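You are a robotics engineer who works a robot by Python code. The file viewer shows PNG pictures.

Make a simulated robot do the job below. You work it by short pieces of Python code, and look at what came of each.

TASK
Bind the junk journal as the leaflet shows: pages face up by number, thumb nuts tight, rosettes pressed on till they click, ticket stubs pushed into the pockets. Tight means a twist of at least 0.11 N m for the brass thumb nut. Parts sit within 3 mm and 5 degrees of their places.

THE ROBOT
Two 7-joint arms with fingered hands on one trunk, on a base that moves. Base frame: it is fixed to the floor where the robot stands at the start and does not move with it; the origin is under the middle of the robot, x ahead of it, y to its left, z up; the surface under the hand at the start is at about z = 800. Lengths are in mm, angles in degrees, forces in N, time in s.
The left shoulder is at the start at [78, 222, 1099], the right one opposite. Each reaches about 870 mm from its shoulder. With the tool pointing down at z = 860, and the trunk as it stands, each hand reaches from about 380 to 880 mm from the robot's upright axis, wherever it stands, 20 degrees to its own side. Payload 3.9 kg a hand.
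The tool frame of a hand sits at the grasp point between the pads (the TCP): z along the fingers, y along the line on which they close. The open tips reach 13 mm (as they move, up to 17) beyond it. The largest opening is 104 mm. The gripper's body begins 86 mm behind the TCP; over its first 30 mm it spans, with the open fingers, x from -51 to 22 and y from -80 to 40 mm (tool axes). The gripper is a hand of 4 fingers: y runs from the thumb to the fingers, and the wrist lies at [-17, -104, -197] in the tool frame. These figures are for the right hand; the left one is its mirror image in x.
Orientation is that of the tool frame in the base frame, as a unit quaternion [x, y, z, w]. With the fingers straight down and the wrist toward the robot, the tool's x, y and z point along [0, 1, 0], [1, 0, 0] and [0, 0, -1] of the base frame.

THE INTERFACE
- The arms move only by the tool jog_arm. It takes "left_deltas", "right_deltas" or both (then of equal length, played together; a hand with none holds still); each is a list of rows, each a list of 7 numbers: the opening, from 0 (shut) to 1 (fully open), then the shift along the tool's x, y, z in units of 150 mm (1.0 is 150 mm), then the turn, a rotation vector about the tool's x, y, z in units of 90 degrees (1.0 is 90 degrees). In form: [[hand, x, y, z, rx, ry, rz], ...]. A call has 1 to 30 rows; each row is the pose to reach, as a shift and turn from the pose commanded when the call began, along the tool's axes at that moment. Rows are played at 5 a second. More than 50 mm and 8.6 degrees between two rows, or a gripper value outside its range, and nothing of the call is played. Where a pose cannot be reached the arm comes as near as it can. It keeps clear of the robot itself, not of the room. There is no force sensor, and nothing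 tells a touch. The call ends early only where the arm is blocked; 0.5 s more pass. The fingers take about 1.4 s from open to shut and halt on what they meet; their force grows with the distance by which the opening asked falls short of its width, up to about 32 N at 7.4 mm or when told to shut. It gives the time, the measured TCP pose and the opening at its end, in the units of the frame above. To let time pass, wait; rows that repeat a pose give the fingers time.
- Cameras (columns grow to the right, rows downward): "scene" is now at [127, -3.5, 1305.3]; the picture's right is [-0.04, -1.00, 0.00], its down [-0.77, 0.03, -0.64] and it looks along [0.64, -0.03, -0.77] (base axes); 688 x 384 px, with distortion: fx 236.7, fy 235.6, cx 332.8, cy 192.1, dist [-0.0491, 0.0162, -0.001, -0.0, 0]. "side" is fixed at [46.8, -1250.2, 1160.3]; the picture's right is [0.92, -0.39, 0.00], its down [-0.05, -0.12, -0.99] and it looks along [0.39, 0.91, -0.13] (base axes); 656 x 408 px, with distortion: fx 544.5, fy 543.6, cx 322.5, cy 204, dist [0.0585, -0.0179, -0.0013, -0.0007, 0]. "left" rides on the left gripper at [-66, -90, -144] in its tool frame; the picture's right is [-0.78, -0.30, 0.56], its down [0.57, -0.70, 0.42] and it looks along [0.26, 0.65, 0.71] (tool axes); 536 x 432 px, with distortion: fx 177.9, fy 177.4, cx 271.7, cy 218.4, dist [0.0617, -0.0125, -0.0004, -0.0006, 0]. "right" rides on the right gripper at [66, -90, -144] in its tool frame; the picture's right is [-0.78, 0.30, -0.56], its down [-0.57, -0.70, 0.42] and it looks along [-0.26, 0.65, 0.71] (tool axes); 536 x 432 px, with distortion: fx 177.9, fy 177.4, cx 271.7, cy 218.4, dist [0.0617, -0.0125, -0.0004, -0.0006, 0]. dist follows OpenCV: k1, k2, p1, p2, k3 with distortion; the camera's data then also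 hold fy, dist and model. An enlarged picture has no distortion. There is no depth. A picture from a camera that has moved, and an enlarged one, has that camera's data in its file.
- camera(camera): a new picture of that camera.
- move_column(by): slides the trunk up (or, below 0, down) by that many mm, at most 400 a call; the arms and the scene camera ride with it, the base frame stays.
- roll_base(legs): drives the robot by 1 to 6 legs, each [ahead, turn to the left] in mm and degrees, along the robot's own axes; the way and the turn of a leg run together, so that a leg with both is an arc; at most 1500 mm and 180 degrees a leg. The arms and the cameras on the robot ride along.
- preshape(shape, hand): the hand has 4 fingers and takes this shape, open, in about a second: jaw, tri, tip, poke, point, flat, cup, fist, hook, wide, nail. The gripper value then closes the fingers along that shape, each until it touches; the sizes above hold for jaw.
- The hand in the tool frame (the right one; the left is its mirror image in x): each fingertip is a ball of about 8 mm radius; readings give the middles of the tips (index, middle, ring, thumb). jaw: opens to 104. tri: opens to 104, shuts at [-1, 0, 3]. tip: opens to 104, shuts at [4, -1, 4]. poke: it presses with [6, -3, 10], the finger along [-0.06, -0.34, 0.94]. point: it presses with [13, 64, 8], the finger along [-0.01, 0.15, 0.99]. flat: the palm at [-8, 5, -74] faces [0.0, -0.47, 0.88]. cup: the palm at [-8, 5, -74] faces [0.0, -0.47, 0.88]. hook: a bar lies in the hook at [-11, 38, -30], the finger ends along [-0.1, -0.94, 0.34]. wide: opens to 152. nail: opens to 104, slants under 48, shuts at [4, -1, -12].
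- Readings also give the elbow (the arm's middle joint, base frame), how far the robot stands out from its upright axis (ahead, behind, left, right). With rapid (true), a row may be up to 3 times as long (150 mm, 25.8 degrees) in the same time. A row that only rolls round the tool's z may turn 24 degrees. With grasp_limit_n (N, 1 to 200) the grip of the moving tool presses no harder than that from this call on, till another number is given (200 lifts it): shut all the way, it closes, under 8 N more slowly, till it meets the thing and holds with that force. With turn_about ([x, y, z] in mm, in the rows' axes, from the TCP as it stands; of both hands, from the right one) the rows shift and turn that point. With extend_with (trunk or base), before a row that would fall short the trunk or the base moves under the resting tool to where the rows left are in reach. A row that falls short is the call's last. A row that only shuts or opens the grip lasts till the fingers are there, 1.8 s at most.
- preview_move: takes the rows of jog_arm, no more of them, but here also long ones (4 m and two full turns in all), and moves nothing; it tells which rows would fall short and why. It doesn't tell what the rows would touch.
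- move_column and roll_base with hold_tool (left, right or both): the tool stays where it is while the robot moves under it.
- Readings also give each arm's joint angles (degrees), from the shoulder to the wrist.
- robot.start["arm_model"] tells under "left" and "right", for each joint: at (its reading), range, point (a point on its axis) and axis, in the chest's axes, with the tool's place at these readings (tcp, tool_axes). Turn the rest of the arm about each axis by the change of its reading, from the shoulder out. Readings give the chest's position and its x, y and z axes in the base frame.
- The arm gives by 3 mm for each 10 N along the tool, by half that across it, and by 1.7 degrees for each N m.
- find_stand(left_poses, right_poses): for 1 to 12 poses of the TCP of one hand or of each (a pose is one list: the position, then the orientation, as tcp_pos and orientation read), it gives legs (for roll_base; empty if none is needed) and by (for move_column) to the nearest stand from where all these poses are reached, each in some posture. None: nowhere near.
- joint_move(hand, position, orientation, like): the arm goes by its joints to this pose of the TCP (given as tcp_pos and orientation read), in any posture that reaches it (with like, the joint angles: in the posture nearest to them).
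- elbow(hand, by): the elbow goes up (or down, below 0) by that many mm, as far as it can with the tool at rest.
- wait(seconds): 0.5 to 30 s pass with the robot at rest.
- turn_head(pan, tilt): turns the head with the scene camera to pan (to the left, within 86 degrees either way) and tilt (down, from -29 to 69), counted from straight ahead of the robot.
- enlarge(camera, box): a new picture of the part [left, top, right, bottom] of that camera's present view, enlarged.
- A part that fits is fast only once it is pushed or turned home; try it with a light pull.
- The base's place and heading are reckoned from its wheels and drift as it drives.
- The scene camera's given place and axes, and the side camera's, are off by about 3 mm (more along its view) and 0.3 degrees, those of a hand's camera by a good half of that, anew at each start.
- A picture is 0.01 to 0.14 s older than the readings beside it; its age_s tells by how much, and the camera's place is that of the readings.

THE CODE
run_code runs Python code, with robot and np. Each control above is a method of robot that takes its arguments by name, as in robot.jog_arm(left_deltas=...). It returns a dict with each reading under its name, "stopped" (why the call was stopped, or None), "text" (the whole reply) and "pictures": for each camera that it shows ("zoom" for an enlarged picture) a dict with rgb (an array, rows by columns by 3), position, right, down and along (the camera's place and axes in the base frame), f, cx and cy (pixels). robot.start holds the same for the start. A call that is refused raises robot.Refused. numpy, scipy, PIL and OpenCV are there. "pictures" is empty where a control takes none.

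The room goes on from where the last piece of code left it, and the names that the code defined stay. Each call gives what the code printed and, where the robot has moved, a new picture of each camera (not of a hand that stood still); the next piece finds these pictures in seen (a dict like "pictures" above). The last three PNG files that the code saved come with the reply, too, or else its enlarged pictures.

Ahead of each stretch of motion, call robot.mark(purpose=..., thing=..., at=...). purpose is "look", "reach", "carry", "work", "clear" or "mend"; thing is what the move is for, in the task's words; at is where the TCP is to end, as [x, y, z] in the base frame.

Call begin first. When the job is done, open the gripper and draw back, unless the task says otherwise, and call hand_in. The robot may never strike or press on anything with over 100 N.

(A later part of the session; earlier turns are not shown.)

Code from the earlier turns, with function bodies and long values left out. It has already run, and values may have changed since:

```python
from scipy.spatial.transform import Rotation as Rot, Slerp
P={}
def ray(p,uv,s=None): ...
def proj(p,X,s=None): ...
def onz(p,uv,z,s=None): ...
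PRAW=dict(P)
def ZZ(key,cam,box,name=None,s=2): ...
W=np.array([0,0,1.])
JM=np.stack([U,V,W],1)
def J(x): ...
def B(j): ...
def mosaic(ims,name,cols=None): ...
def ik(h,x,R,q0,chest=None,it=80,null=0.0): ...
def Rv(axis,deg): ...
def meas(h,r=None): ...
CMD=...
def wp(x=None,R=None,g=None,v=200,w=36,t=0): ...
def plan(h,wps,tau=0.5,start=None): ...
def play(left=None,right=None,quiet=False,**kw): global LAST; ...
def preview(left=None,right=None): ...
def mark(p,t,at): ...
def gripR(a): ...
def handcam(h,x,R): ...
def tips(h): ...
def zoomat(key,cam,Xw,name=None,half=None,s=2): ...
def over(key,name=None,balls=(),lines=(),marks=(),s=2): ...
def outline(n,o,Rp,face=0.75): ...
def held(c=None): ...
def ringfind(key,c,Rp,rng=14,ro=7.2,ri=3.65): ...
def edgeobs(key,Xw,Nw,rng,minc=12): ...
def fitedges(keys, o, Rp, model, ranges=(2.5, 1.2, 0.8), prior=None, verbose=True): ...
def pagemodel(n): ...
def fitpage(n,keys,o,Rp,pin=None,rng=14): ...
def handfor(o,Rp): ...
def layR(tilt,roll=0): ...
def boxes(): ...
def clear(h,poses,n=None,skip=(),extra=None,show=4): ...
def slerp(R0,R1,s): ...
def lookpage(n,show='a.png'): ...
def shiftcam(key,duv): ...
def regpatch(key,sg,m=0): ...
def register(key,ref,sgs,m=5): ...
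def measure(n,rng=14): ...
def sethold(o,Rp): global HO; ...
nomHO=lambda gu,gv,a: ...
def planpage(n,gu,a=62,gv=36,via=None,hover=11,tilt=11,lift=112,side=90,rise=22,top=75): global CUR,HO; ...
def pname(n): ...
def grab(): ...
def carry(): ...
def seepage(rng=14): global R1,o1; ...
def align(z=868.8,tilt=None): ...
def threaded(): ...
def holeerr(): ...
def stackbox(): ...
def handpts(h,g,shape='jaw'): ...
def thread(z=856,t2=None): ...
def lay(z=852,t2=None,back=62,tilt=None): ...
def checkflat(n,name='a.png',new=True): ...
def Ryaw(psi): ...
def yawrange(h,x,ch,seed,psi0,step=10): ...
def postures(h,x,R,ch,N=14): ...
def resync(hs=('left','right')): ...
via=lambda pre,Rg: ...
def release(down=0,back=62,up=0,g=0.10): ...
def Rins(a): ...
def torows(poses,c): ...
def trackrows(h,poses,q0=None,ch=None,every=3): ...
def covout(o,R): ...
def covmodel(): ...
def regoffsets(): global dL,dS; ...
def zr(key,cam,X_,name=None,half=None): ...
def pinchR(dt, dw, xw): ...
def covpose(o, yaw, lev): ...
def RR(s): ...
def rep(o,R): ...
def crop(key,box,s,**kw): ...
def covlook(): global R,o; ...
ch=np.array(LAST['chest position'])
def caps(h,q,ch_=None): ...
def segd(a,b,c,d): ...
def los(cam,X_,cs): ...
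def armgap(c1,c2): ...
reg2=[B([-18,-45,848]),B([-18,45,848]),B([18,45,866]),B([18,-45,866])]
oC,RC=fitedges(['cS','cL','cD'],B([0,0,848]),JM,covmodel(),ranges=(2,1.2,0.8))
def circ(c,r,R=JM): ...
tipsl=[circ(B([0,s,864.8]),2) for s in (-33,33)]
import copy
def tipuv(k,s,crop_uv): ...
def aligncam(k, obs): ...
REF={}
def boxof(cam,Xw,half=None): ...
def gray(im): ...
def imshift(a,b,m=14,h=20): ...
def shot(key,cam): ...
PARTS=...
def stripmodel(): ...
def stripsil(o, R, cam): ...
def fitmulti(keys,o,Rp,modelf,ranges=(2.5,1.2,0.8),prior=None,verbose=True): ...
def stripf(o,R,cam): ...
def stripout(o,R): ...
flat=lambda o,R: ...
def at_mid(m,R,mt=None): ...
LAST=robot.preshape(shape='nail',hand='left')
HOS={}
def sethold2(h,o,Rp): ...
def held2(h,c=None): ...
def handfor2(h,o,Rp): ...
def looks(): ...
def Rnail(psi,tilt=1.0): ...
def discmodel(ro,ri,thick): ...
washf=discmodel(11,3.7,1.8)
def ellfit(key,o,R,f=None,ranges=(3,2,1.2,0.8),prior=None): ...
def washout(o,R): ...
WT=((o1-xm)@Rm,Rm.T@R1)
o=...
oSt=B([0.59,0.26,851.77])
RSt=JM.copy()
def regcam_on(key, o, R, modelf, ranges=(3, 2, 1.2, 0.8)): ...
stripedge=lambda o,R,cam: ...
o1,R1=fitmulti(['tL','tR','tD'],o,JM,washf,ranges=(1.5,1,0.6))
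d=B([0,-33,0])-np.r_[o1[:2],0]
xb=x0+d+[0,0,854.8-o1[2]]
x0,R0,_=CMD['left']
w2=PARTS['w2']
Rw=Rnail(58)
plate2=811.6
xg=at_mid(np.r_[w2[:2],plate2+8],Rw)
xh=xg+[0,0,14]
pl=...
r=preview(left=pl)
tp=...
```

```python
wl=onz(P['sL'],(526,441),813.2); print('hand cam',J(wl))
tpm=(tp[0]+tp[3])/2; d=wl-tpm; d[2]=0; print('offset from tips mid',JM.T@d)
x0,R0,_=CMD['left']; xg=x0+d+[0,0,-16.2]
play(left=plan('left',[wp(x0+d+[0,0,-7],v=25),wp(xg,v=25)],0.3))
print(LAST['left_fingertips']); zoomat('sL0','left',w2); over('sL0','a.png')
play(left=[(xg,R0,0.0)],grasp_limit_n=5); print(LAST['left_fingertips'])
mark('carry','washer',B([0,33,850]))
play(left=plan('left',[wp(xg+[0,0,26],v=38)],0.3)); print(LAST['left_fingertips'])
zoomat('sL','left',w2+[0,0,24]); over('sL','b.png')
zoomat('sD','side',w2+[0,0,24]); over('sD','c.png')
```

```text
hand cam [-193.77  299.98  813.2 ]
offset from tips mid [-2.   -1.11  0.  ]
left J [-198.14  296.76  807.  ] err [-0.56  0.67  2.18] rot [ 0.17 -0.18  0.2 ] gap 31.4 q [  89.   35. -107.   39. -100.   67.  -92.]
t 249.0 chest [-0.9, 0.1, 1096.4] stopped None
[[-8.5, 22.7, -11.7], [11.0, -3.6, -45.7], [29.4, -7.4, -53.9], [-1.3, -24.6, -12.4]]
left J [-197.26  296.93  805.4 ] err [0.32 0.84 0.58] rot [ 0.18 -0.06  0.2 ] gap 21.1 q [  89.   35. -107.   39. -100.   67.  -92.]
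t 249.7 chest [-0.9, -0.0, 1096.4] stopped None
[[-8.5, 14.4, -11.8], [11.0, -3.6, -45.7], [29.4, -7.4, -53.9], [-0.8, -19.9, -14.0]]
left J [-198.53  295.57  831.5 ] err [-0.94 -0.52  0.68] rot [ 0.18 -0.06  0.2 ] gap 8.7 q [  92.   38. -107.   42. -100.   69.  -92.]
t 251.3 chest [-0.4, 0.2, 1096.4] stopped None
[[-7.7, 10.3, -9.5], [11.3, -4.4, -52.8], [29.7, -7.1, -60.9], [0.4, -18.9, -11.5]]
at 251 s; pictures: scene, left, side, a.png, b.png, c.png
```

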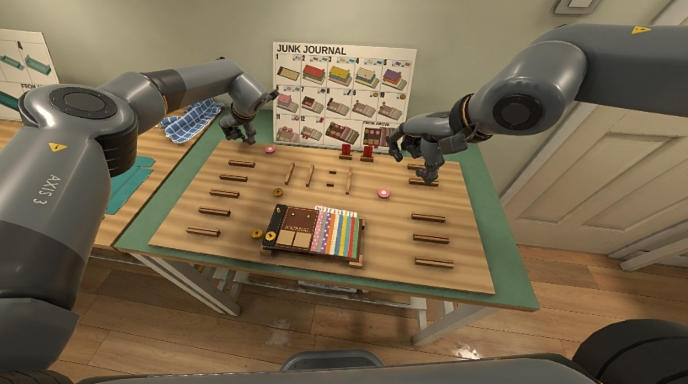

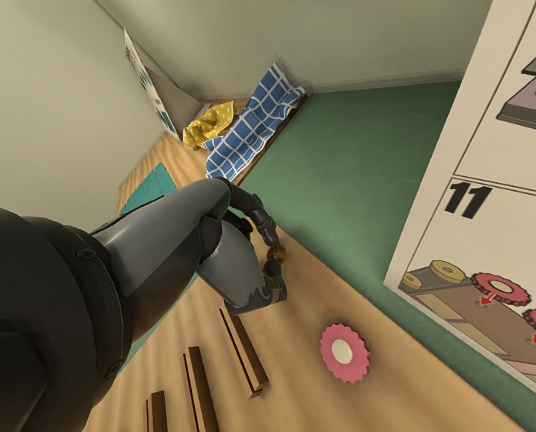

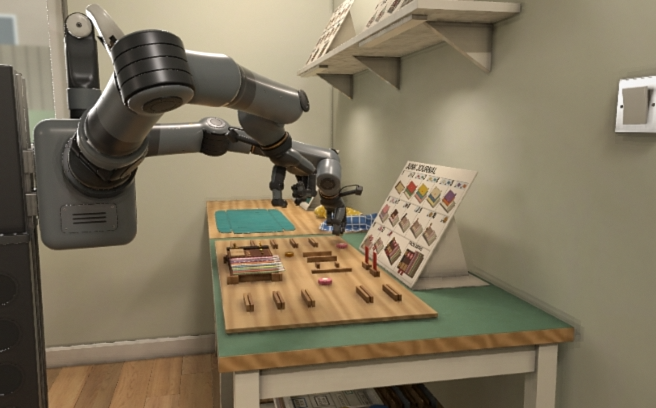

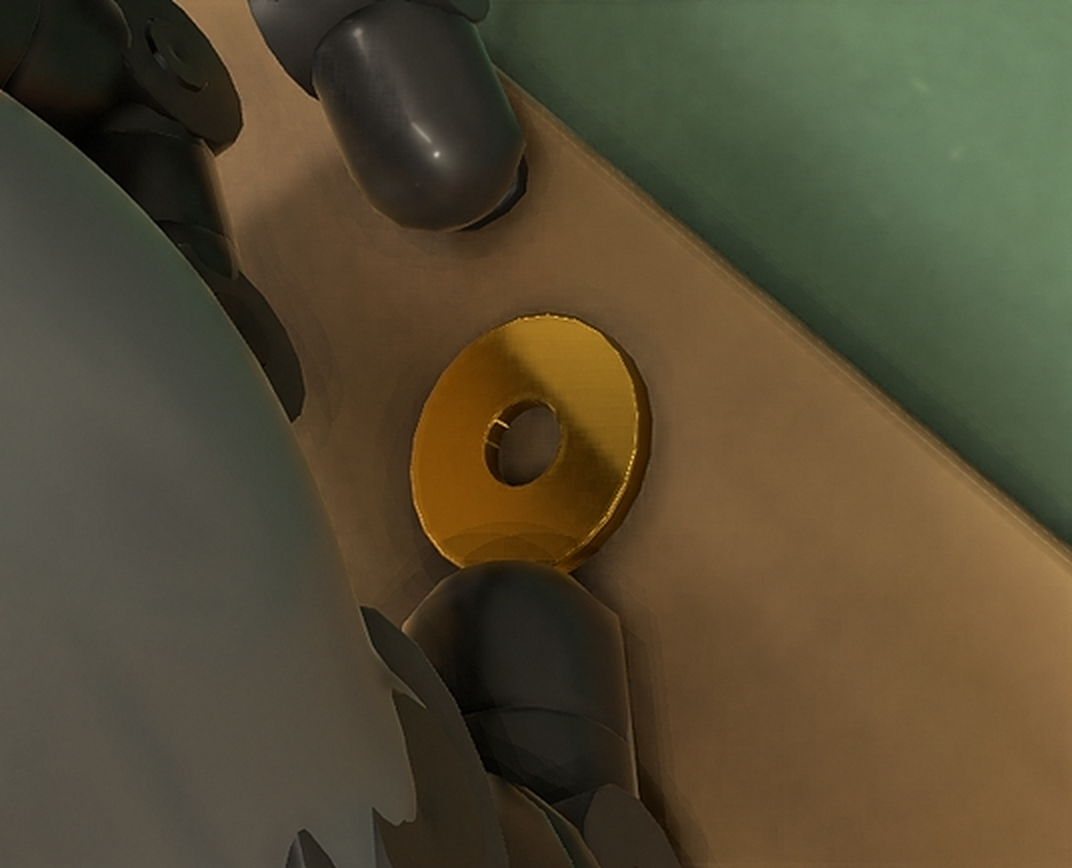

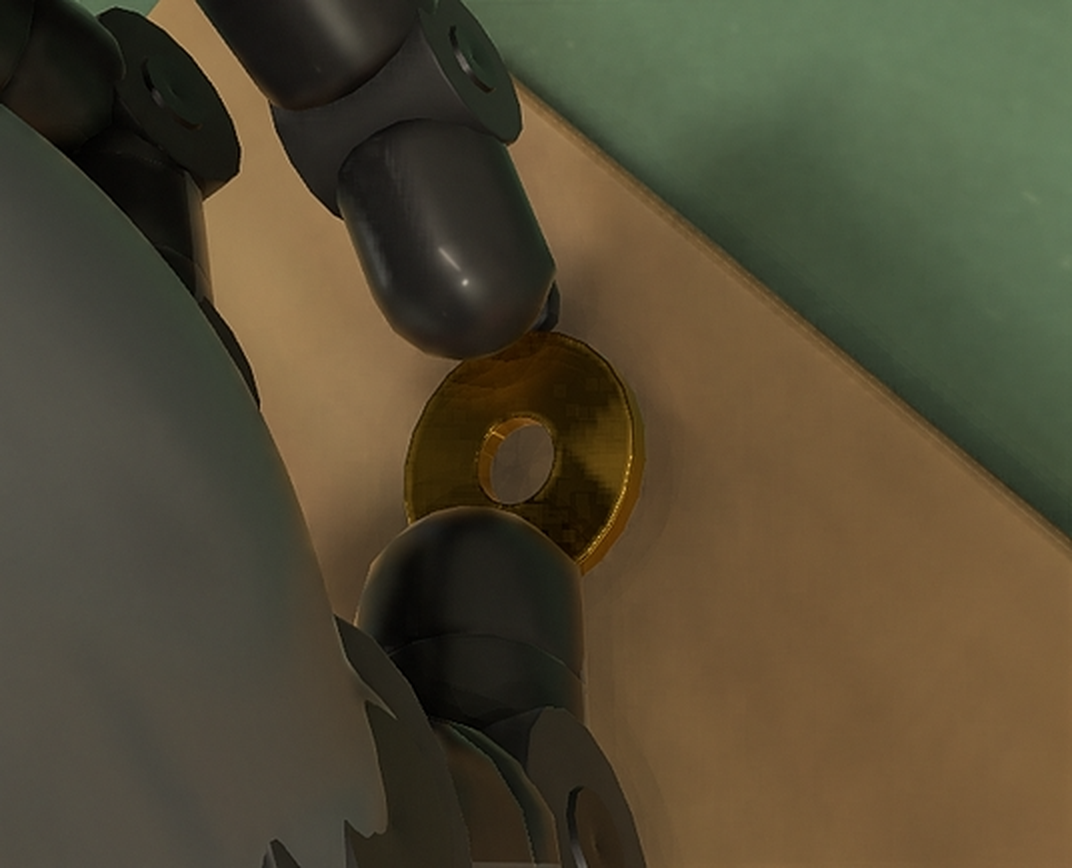

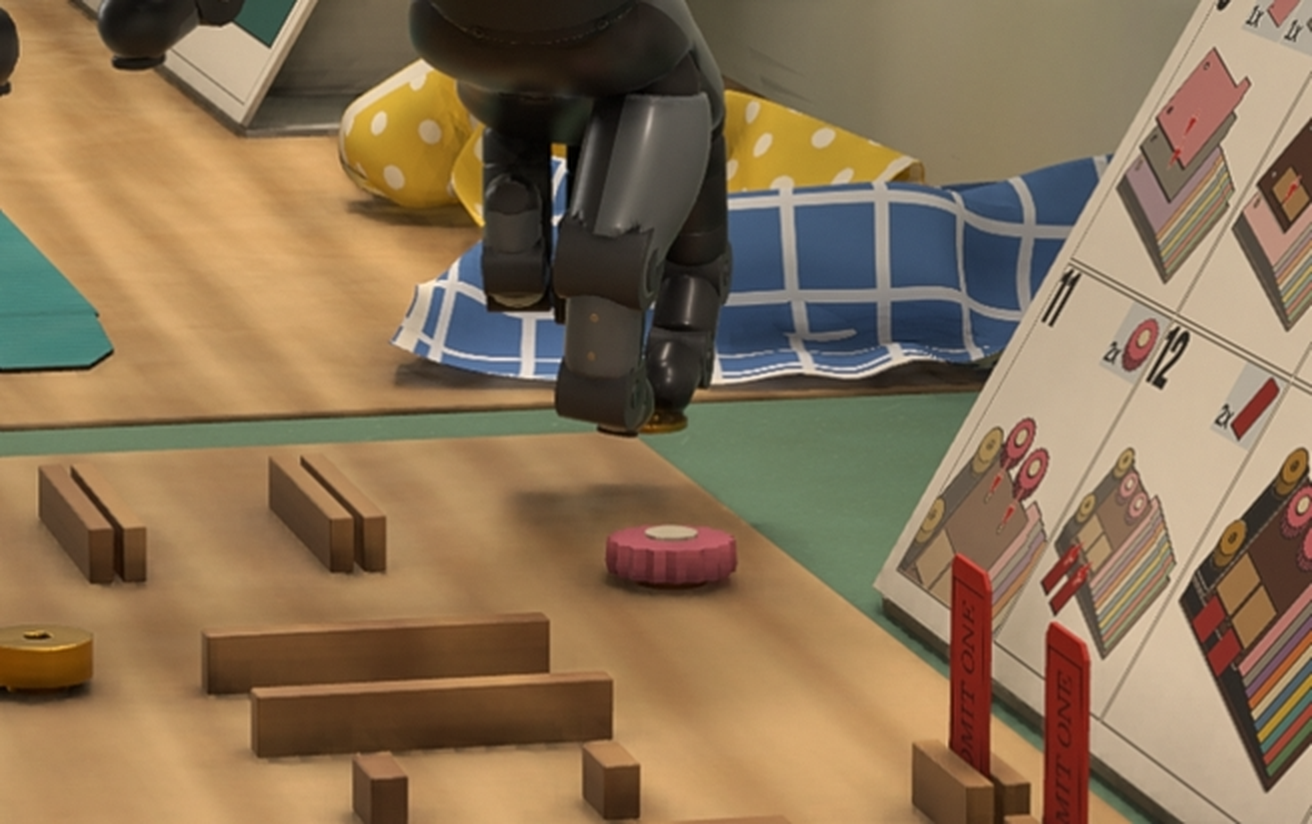

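```python
xm,Rm=meas('left')
o_,d_=ray(P['sL'],(516,461)); t=((xm+Rm@WT[0]-o_)@Rm[:,2])/(d_@Rm[:,2]); ow=o_+t*d_
o2,R2=ellfit(['sL'],ow,JM,ranges=(1.5,1,0.6),prior=lambda o,R: np.r_[((o-xm)@Rm[:,2]-WT[0][2])*1.0])
wt=(o2-xm)@Rm; print(wt,WT[0],JM.T@R2[:,2])
HOS['left']=(HOS['left'][0]+(wt-WT[0]),CMD['left'][1].T@JM)
Rz=Rv(W,54)@JM
xH,RH=handfor2('left',B([0,33,872]),Rz); x0,R0,_=CMD['left']
pl=plan('left',[wp(x0+JM@np.array([18,-24,45]),slerp(R0,RH,0.08),v=130),wp(xH+JM@np.array([-6,8,12]),RH,v=170),wp(xH,v=40)],0.5)
r=preview(left=pl)
if 'every row is in reach' in r['text']:
    mark('carry','washer',xH+[0,0,-12]); play(left=pl); print(LAST['left_fingertips'])
    looks(); o,R=held2('left'); zoomat('tL','left',[o,B([0,33,850])])
    o1,R1=fitmulti(['tR','tD'],o,JM,washf,ranges=(2,1.2,0.6),prior=flat); print(J(o1),JM.T@R1[:,2])
    over('tL','a.png',lines=washout(o1,R1)+stripout(oSt,RSt)+tipsl+[circ(B([0,s,853]),2.9) for s in (-33,33)])
    mosaic([crop('tR',(672,220,1072,520),4,lines=washout(o1,R1)),crop('tD',(680,190,900,370),6,lines=washout(o1,R1))],'b.png')
```

```text
fit [('sL', 41, 0.06)]
[-4.46 -3.99 -6.33] [-4.04 -4.29 -6.33] [0.04 0.   1.  ]
16 rows: every row is in reach
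left fingertips at the last pose, as now bent (base frame): [[449.0, 124.0, 878.0], [436.0, 103.0, 920.0], [420.0, 93.0, 928.0], [451.0, 94.0, 879.0]]
left J [ -0.77  27.37 868.2 ] err [-0.76  0.27  0.86] rot [-0.16 -0.01  0.01] gap 8.8 q [ 103.   44. -105.   94.  -74.  103.   -5.]
t 255.0 chest [-0.5, 0.1, 1096.8] stopped None
[[-7.7, 10.3, -9.5], [10.9, -3.6, -55.0], [29.7, -5.1, -64.2], [0.4, -18.9, -11.5]]
  scene shift [ 0.15 -1.27] 251 [0.3  0.35] moved [ 0.  -0.2 -0.2]
  right shift [ 0.36 -0.41] 58 [0.29 0.19] moved [ 0.9  0.4 -0.9]
  side shift [ 0.3  -0.01] 310 [0.34 0.04] moved [0. 0. 0.]
 fit [('tR', 35, 0.12), ('tD', 12, 0.06)]
[  0.17  34.27 872.04] [-0.  0.  1.]
at 255 s; pictures: scene, left, side, a.png, b.png
```

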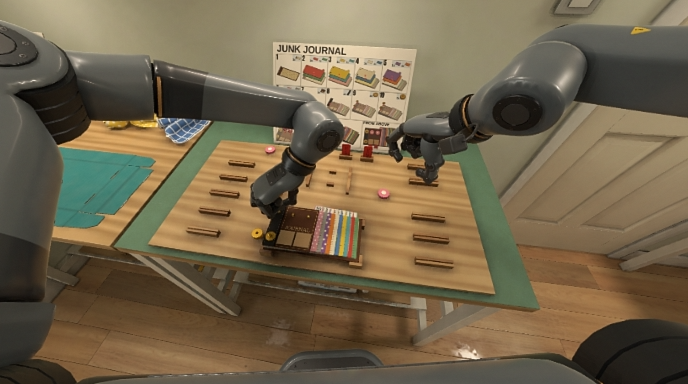

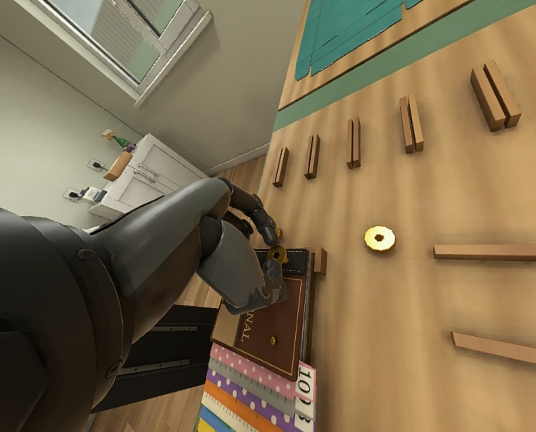

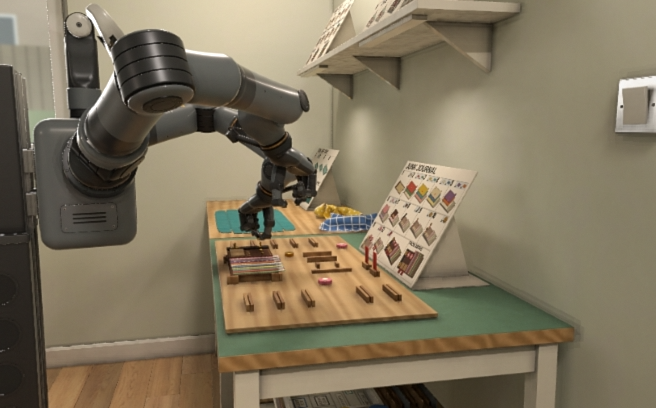

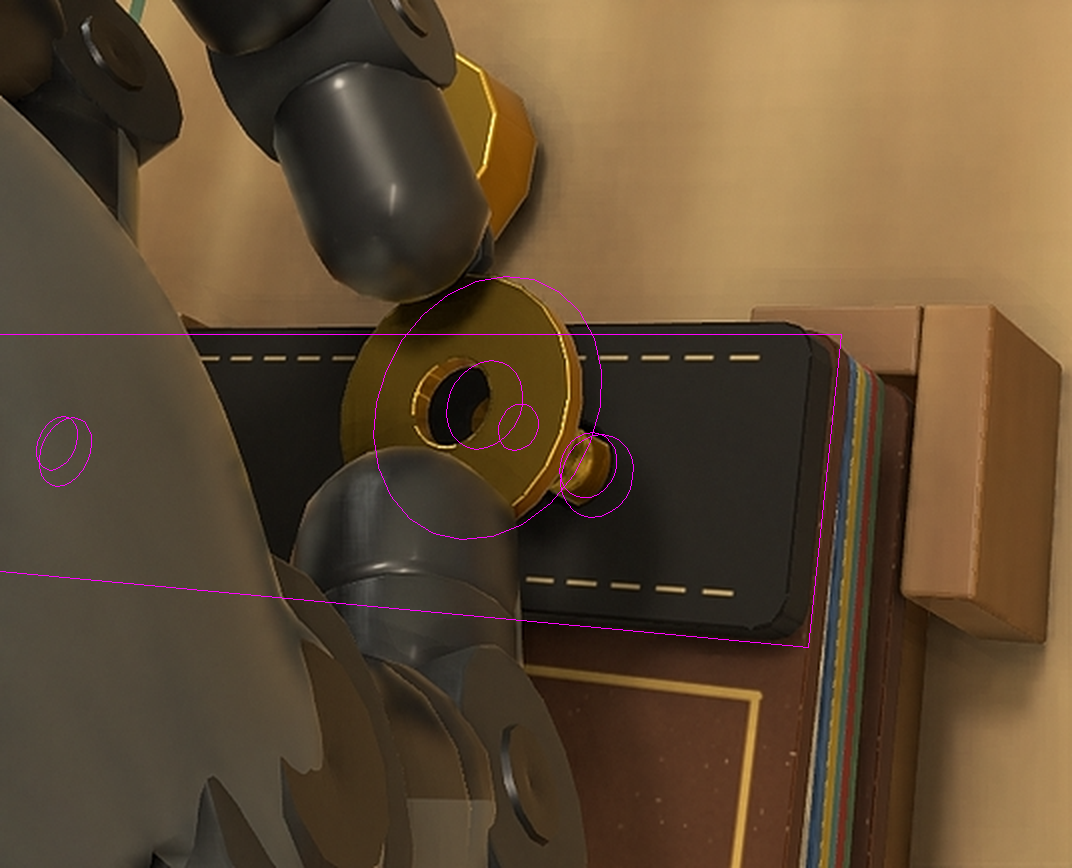

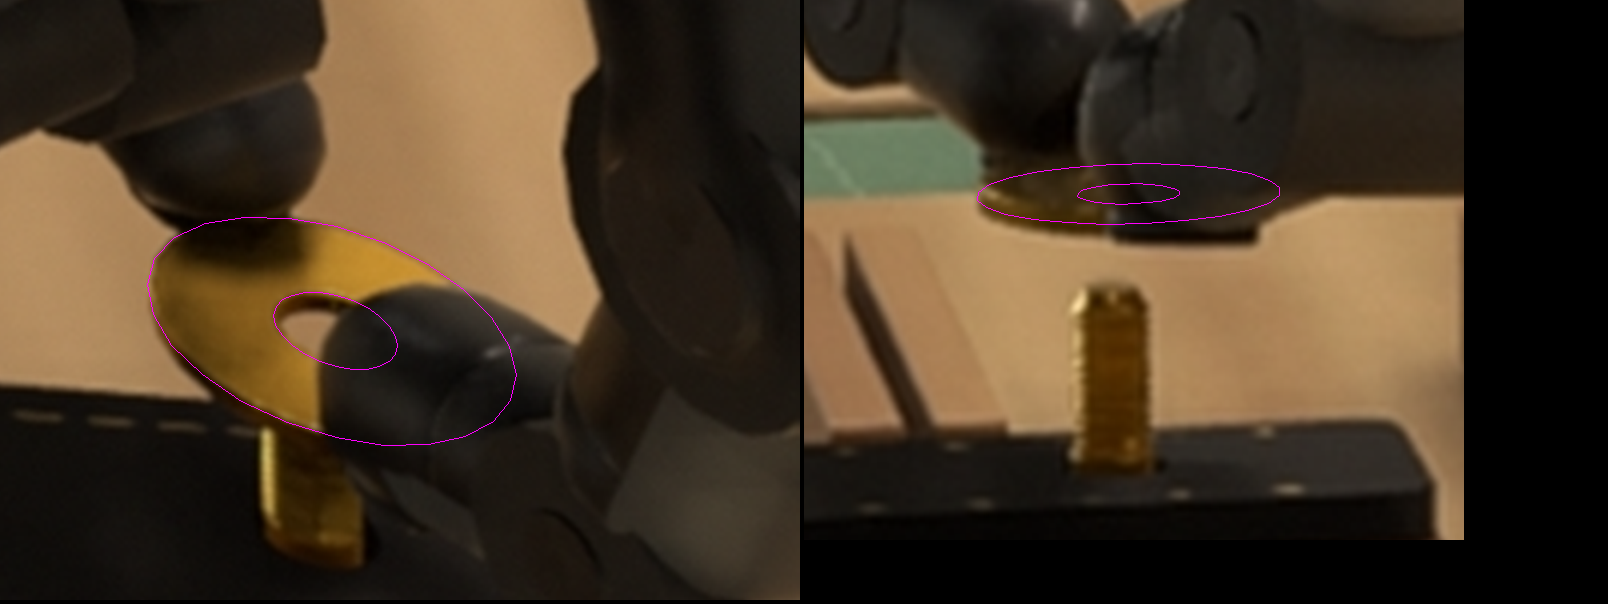

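```python
x0,R0,_=CMD['left']; d=B([0,33,0])-np.r_[o1[:2],0]; d[2]=0
xb=x0+d+[0,0,860.3-o1[2]]
play(left=plan('left',[wp(x0+d+[0,0,-3],v=12),wp(xb,v=16)],0.3)); print(LAST['left_fingertips'])
looks(); zoomat('tL','left',B([0,33,860])); over('tL','a.png'); over('tD','b.png')
for U_,V_,Z_,psi in [(-300,80,960,-25),(-300,80,960,-35),(-300,110,960,-40),(-280,110,980,-30),(-310,60,940,-20)]:
    x=B([U_,V_,Z_]); R=Ryaw(psi); q,e,m,el=ik('left',x,R,[90,60,-100,100,-100,70,-130],ch,it=80,null=0.4); cam=handcam('left',x,R)
    uv=[]
    for s in (-33,33):
        d=B([0,s,865])-cam['position']; uv.append(np.round([271+178*(d@cam['right'])/(d@cam['along']),218+178*(d@cam['down'])/(d@cam['along'])]))
    print((U_,V_,Z_,psi),'e',round(e,1),round(m),q.round(),'cam',J(cam['position']).round(),uv)
```

```text
left J [ -0.47  25.8  855.1 ] err [-0.28 -0.04 -0.49] rot [-0.2   0.1   0.15] gap 8.8 q [ 102.   43. -105.   94.  -75.  102.   -4.]
t 256.3 chest [-0.4, 0.2, 1096.8] stopped None
[[-8.2, 9.6, -10.4], [10.9, -3.6, -55.0], [29.7, -5.1, -64.2], [-0.5, -18.2, -12.6]]
  scene shift [ 0.08 -1.14] 251 [0.3  0.34] moved [ 0.1 -0.1 -0.2]
  right shift [ 0.14 -0.34] 53 [0.17 0.09] moved [ 0.9  0.5 -0.9]
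  side shift [0.32 0.  ] 297 [0.37 0.04] moved [0. 0. 0.]
(-300, 80, 960, -25) e 175.9 0 [  18.   78.   -0.   87.  -88.   72. -172.] cam [-258.  -23. 1104.] [array([671., 114.]), array([542., 106.])]
(-300, 80, 960, -35) e 247.1 0 [  23.   73.    0.   81.  -88.   79. -172.] cam [-277.  -29. 1104.] [array([573.,  95.]), array([479.,  99.])]
(-300, 110, 960, -40) e 288.3 0 [  34.   70.   -9.   71.  -87.   81. -172.] cam [-286.   -1. 1104.] [array([586.,  86.]), array([486.,  96.])]
(-280, 110, 980, -30) e 192.4 0 [  31.   76.   -9.   82.  -88.   75. -172.] cam [-247.    3. 1124.] [array([650., 143.]), array([529., 132.])]
(-310, 60, 940, -20) e 202.6 0 [  37.  107.  -48.   94.  -57.   44. -172.] cam [-259.  -39. 1084.] [array([723.,  90.]), array([570.,  82.])]
at 256 s; pictures: scene, left, side, a.png, b.png
```

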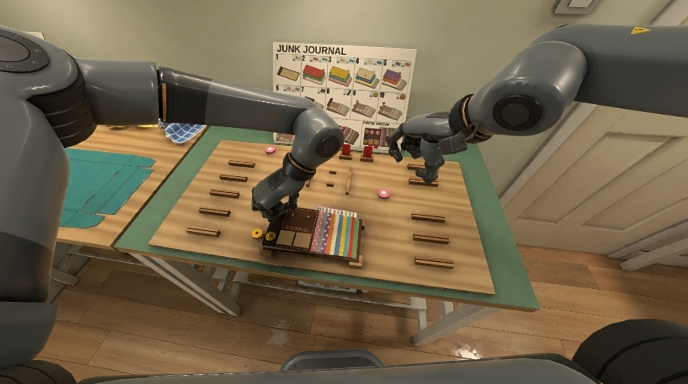

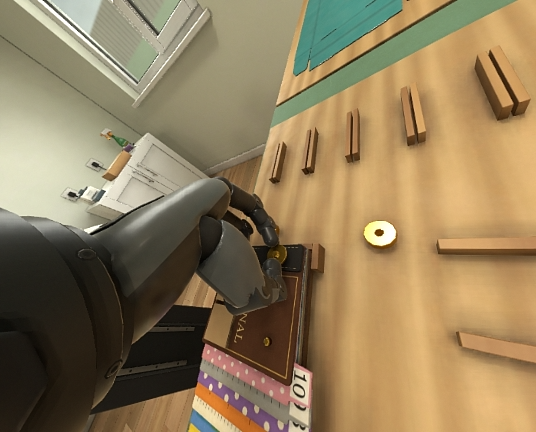

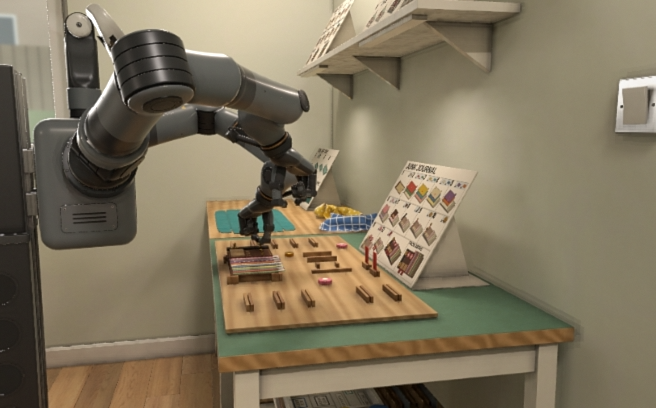

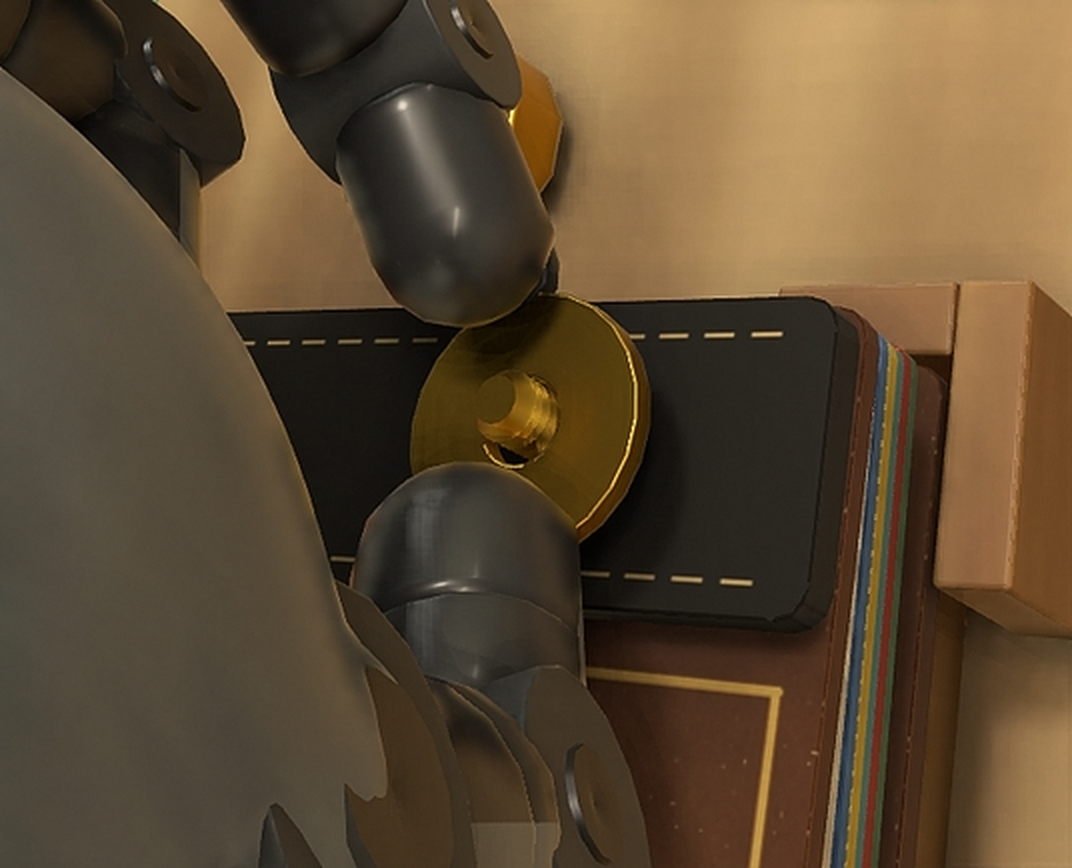

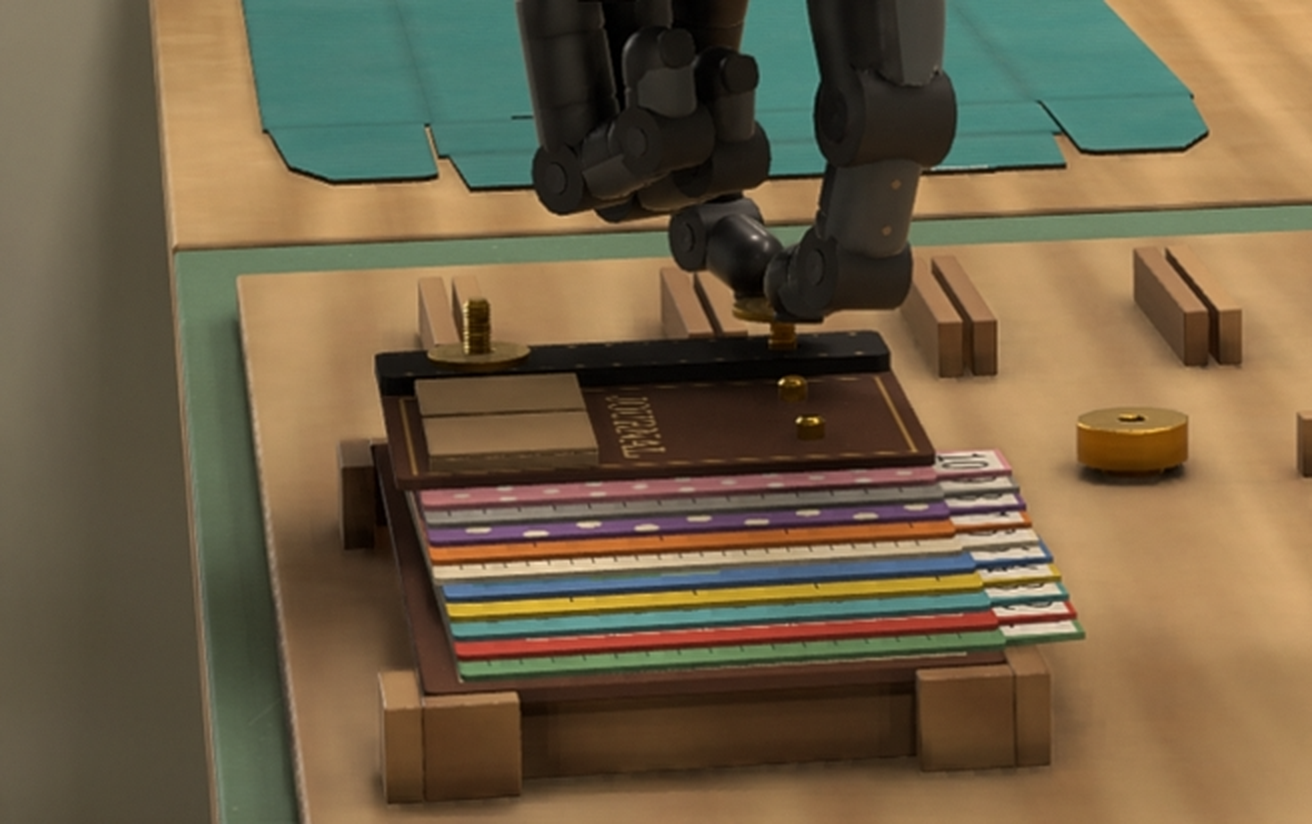

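```python
qL=np.array(LAST['left_joint angles'],float); ch=np.array(LAST['chest position'])
# right hand's swept capsules at both posts
sw=[]; q=np.array([126,103,-117,130,-85,49,-154.])
for s in (33,-33):
    qq=ik('right',B([0,s,865]),Ryaw(0),[118,29,-124,90,-93,60,-65],ch,it=80,null=0.4)[0]
    for ps in range(0,-361,-30):
        for k in range(3): qq,e,m,el=ik('right',B([0,s,865]),Ryaw(ps+20-10*k),qq,ch,it=20,null=0.3)
        sw+=caps('right',qq)[1:3]+caps('right',qq)[-1:]
best=[]; rg_=np.random.default_rng(1)
for k in range(260):
    x=B([rg_.uniform(-340,-230),rg_.uniform(20,160),rg_.uniform(930,1040)]); psi=rg_.uniform(-10,50); roll=rg_.uniform(0,55)
    R=Rv(JM[:,1],-roll)@Ryaw(psi); cam=handcam('left',x,R); ok=True
    for s in (-33,33):
        d=B([0,s,860])-cam['position']; z=d@cam['along']; u,v=271+178*(d@cam['right'])/z,218+178*(d@cam['down'])/z
        ok&=z>0 and 325<u<490 and 50<v<380
    if not ok: continue
    q,e,m,el=ik('left',x,R,qL,ch,it=60,null=0.4)
    if e>1 or m<8: continue
    cs=caps('left',q); cs.append((x,x+R@np.array([0,55,0]),25)); gp=armgap(cs,sw)
    best.append((round(gp),round(np.linalg.norm(cam['position']-B([0,0,860]))),J(x).round(),round(psi),round(roll),J(cam['position']).round(),round(m),q.round()))
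for b in sorted([b for b in best if b[0]>45],key=lambda b:b[1])[:10]: print(b)
```

```text
(103, 374, array([-257.,   31.,  945.]), 35, 39, array([-261.,   16., 1127.]), 31, array([  62.,  113.,  -75.,  102.,  -56.,   53., -141.]))
(76, 382, array([-230.,   62.,  982.]), 28, 38, array([-233.,   33., 1161.]), 30, array([  63.,  109.,  -69.,  100.,  -57.,   55., -142.]))
(110, 395, array([-272.,   47.,  968.]), 25, 36, array([-271.,   12., 1147.]), 17, array([  63.,  112.,  -75.,   98.,  -51.,   52., -155.]))
(103, 404, array([-245.,   81.,  960.]), 11, 55, array([-308.,   21., 1120.]), 12, array([  12.,   69.,    2.,   81.,  -69.,   74., -160.]))
(103, 405, array([-250.,   59.,  955.]), 35, 53, array([-298.,   43., 1130.]), 24, array([  47.,  105.,  -61.,   92.,  -42.,   57., -148.]))
(100, 413, array([-267.,   41., 1013.]), 25, 30, array([-246.,    7., 1191.]), 24, array([  73.,  114.,  -75.,  100.,  -61.,   59., -148.]))
(114, 419, array([-291.,   41.,  937.]), 31, 51, array([-333.,   17., 1113.]), 10, array([  42.,  107.,  -63.,   89.,  -35.,   55., -162.]))
(103, 426, array([-272.,   23., 1034.]), 28, 27, array([-240.,   -5., 1212.]), 30, array([  79.,  117.,  -76.,  102.,  -66.,   64., -142.]))
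(91, 430, array([-251.,   58.,  999.]), 38, 49, array([-287.,   49., 1177.]), 33, array([  61.,  107.,  -67.,   92.,  -49.,   64., -139.]))
(103, 433, array([-257.,   59.,  983.]), 49, 53, array([-305.,   71., 1159.]), 43, array([  60.,  103.,  -67.,   87.,  -51.,   70., -129.]))
at 256 s; pictures: none, as the robot has not moved
```

```python
xPL=B([-240,40,940]); RPL=Rv(JM[:,1],-39)@Ryaw(28)
q,e,m,el=ik('left',xPL,RPL,qL,ch,it=80,null=0.4); cs=caps('left',q); cs.append((xPL,xPL+RPL@np.array([0,55,0]),25)); print(q.round(),e,m,armgap(cs,sw),J(handcam('left',xPL,RPL)['position']))
x0,R0,_=CMD['left']
pl=plan('left',[wp(x0+[0,0,35],v=90),wp(xPL,RPL,v=200,w=38)],0.5,start=[x0,R0,0.31])
r=preview(left=pl)
if 'every row is in reach' in r['text']:
    mark('clear','washer',xPL); play(left=[(x0,R0,0.31)],quiet=True); play(left=pl)
    for k,cam in (('tS','scene'),('tR','right'),('tD','side')): shot(k,cam)
    zoomat('tL','left',reg2)
    over('tS','a.png',lines=tipsl); over('tL','b.png',lines=tipsl); over('tD','c.png')
```

```text
[  55.  112.  -70.  103.  -52.   48. -149.] 6.019903022802188e-13 23.231657520958066 86.4301224852833 [-246.82   11.22 1119.77]
17 rows: every row is in reach
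left fingertips at the last pose, as now bent (base frame): [[516.0, 350.0, 948.0], [501.0, 387.0, 979.0], [490.0, 404.0, 976.0], [488.0, 347.0, 957.0]]
left J [-241.27   39.32  941.2 ] err [-1.27 -0.68  1.2 ] rot [ 0.29 -0.2  -0.01] gap 32.4 q [  94.  112. -109.  103.  -55.   48. -149.]
t 261.4 chest [0.2, -0.5, 1097.4] stopped None
  scene shift [0.39 0.21] 281 [0.33 0.43] moved [-0.1  0.   0.7]
  right shift [-0.04  0.07] 81 [0.32 0.3 ] moved [ 0.8  0.5 -0.9]
  side shift [ 0.08 -0.  ] 346 [0.18 0.03] moved [0. 0. 0.]
at 261 s; pictures: scene, left, side, a.png, b.png, c.png
```

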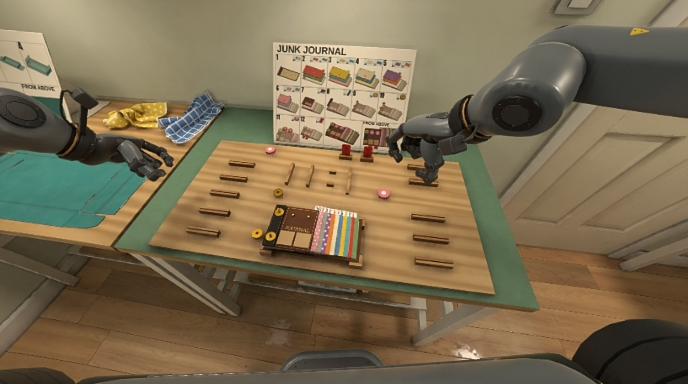

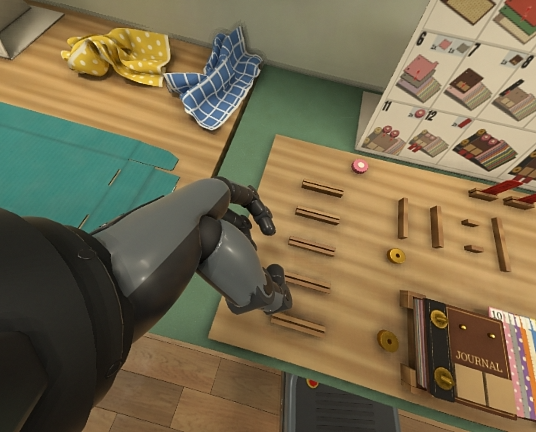

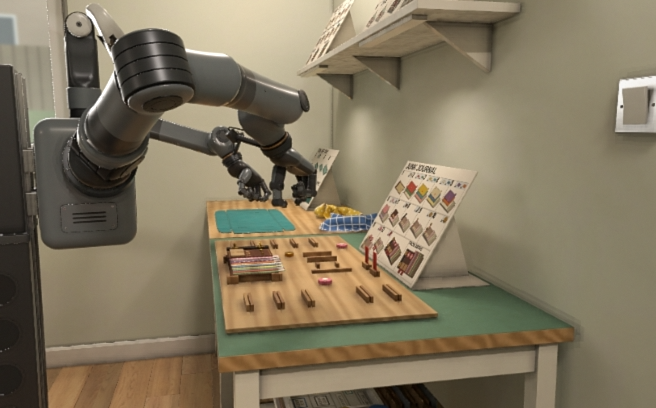

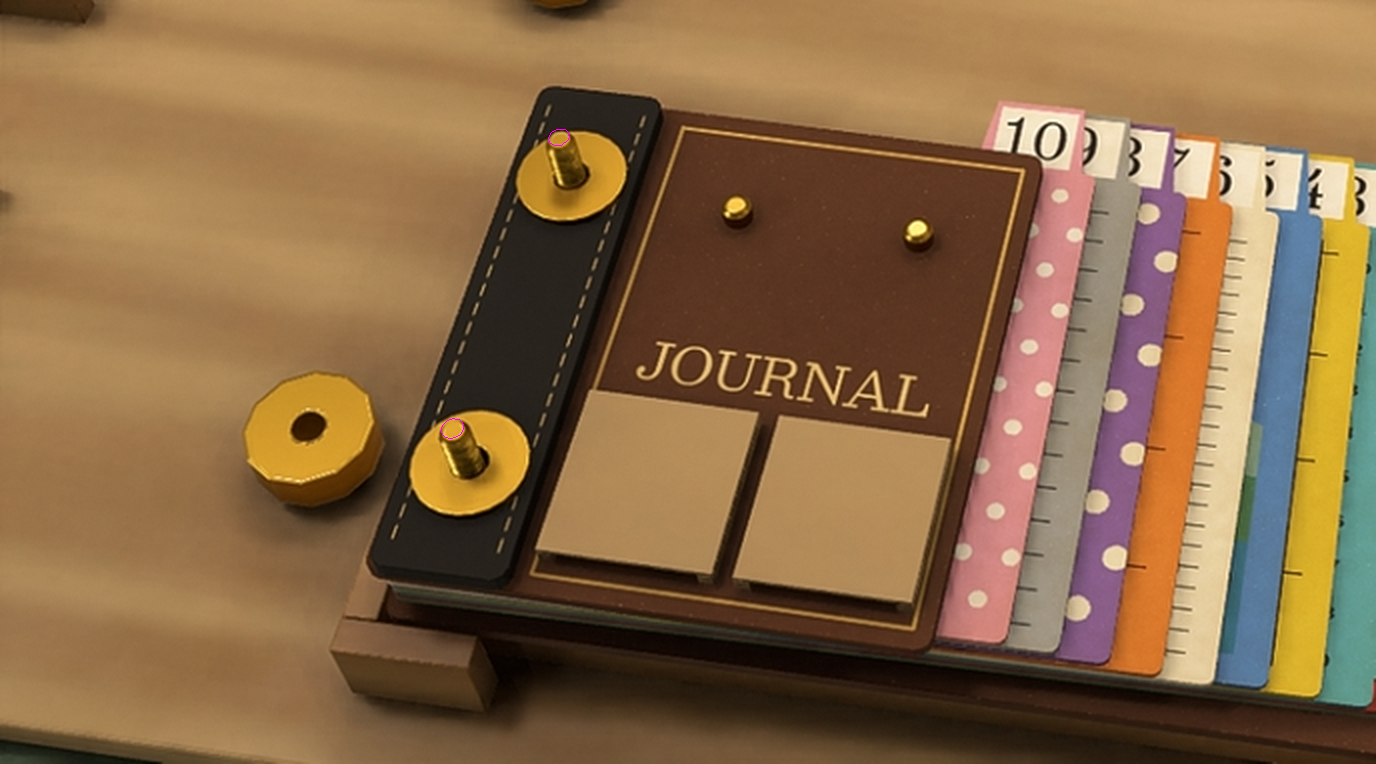

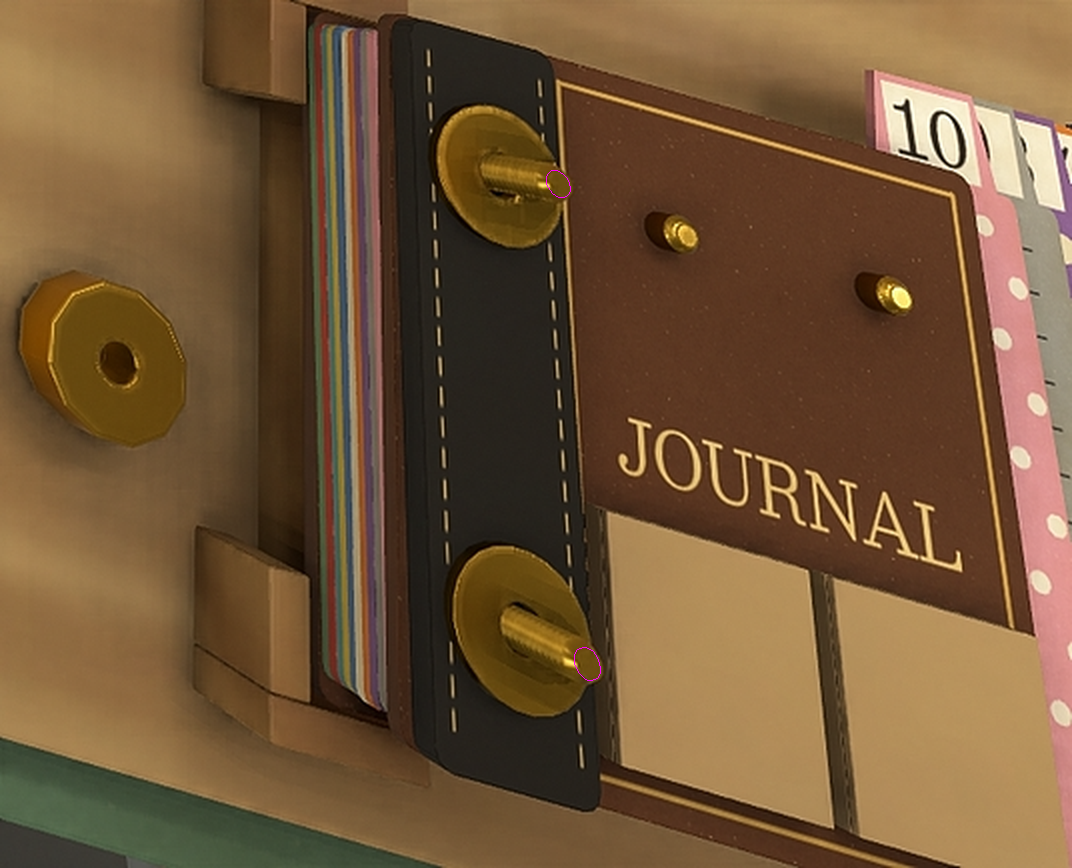

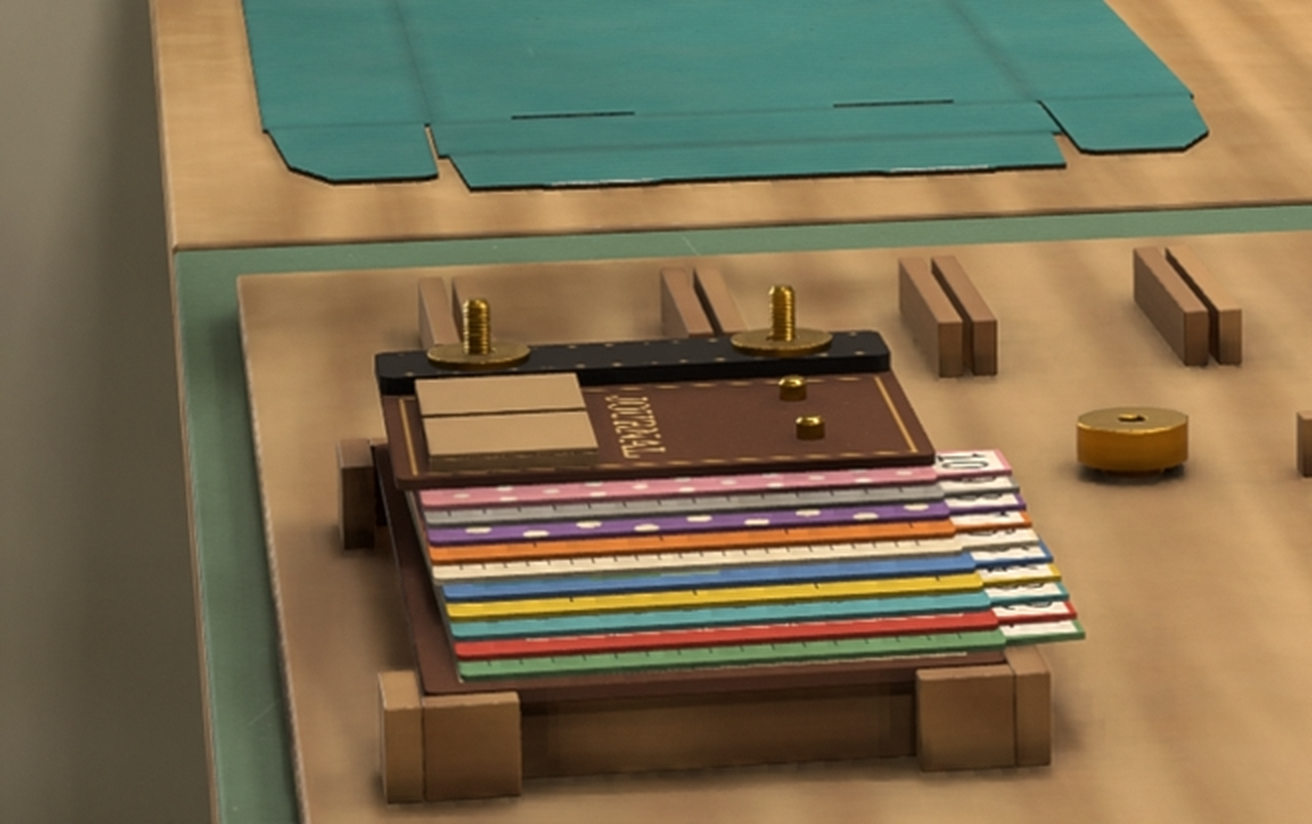

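```python
REF['left']=dict(p=copy.deepcopy(P['tL']),box=boxof('left',reg2),raw=copy.deepcopy(PRAW['tL']))
for k,cam in (('tS','scene'),('tD','side'),('tR','right')): REF[cam]['p']=copy.deepcopy(P[k]); REF[cam]['raw']=copy.deepcopy(PRAW[k])
ZZ('lf','scene',[335,80,420,128],'a.png')
zoomat('nD','side',PARTS['nB']); zoomat('nL','left',PARTS['nB']); zoomat('nS','scene',PARTS['nB']); zoomat('nAL','left',PARTS['nA']); zoomat('nAS','scene',PARTS['nA'])
def cen(k,X_,half,s,**kw):
    im=over(k,None,s=s,**kw); u,v=proj(P[k],X_,s); im=np.pad(im,((half,half),(half,half),(0,0))); return im[int(v):int(v)+2*half,int(u):int(u)+2*half]
mosaic([cen('nD',PARTS['nB']-[0,0,5],300,8),cen('tD',B([0,33,858]),300,8),cen('nL',PARTS['nB'],300,6),cen('nAL',PARTS['nA'],300,6)],'b.png',2)
```

```text
at 261 s; pictures: a.png, b.png
```

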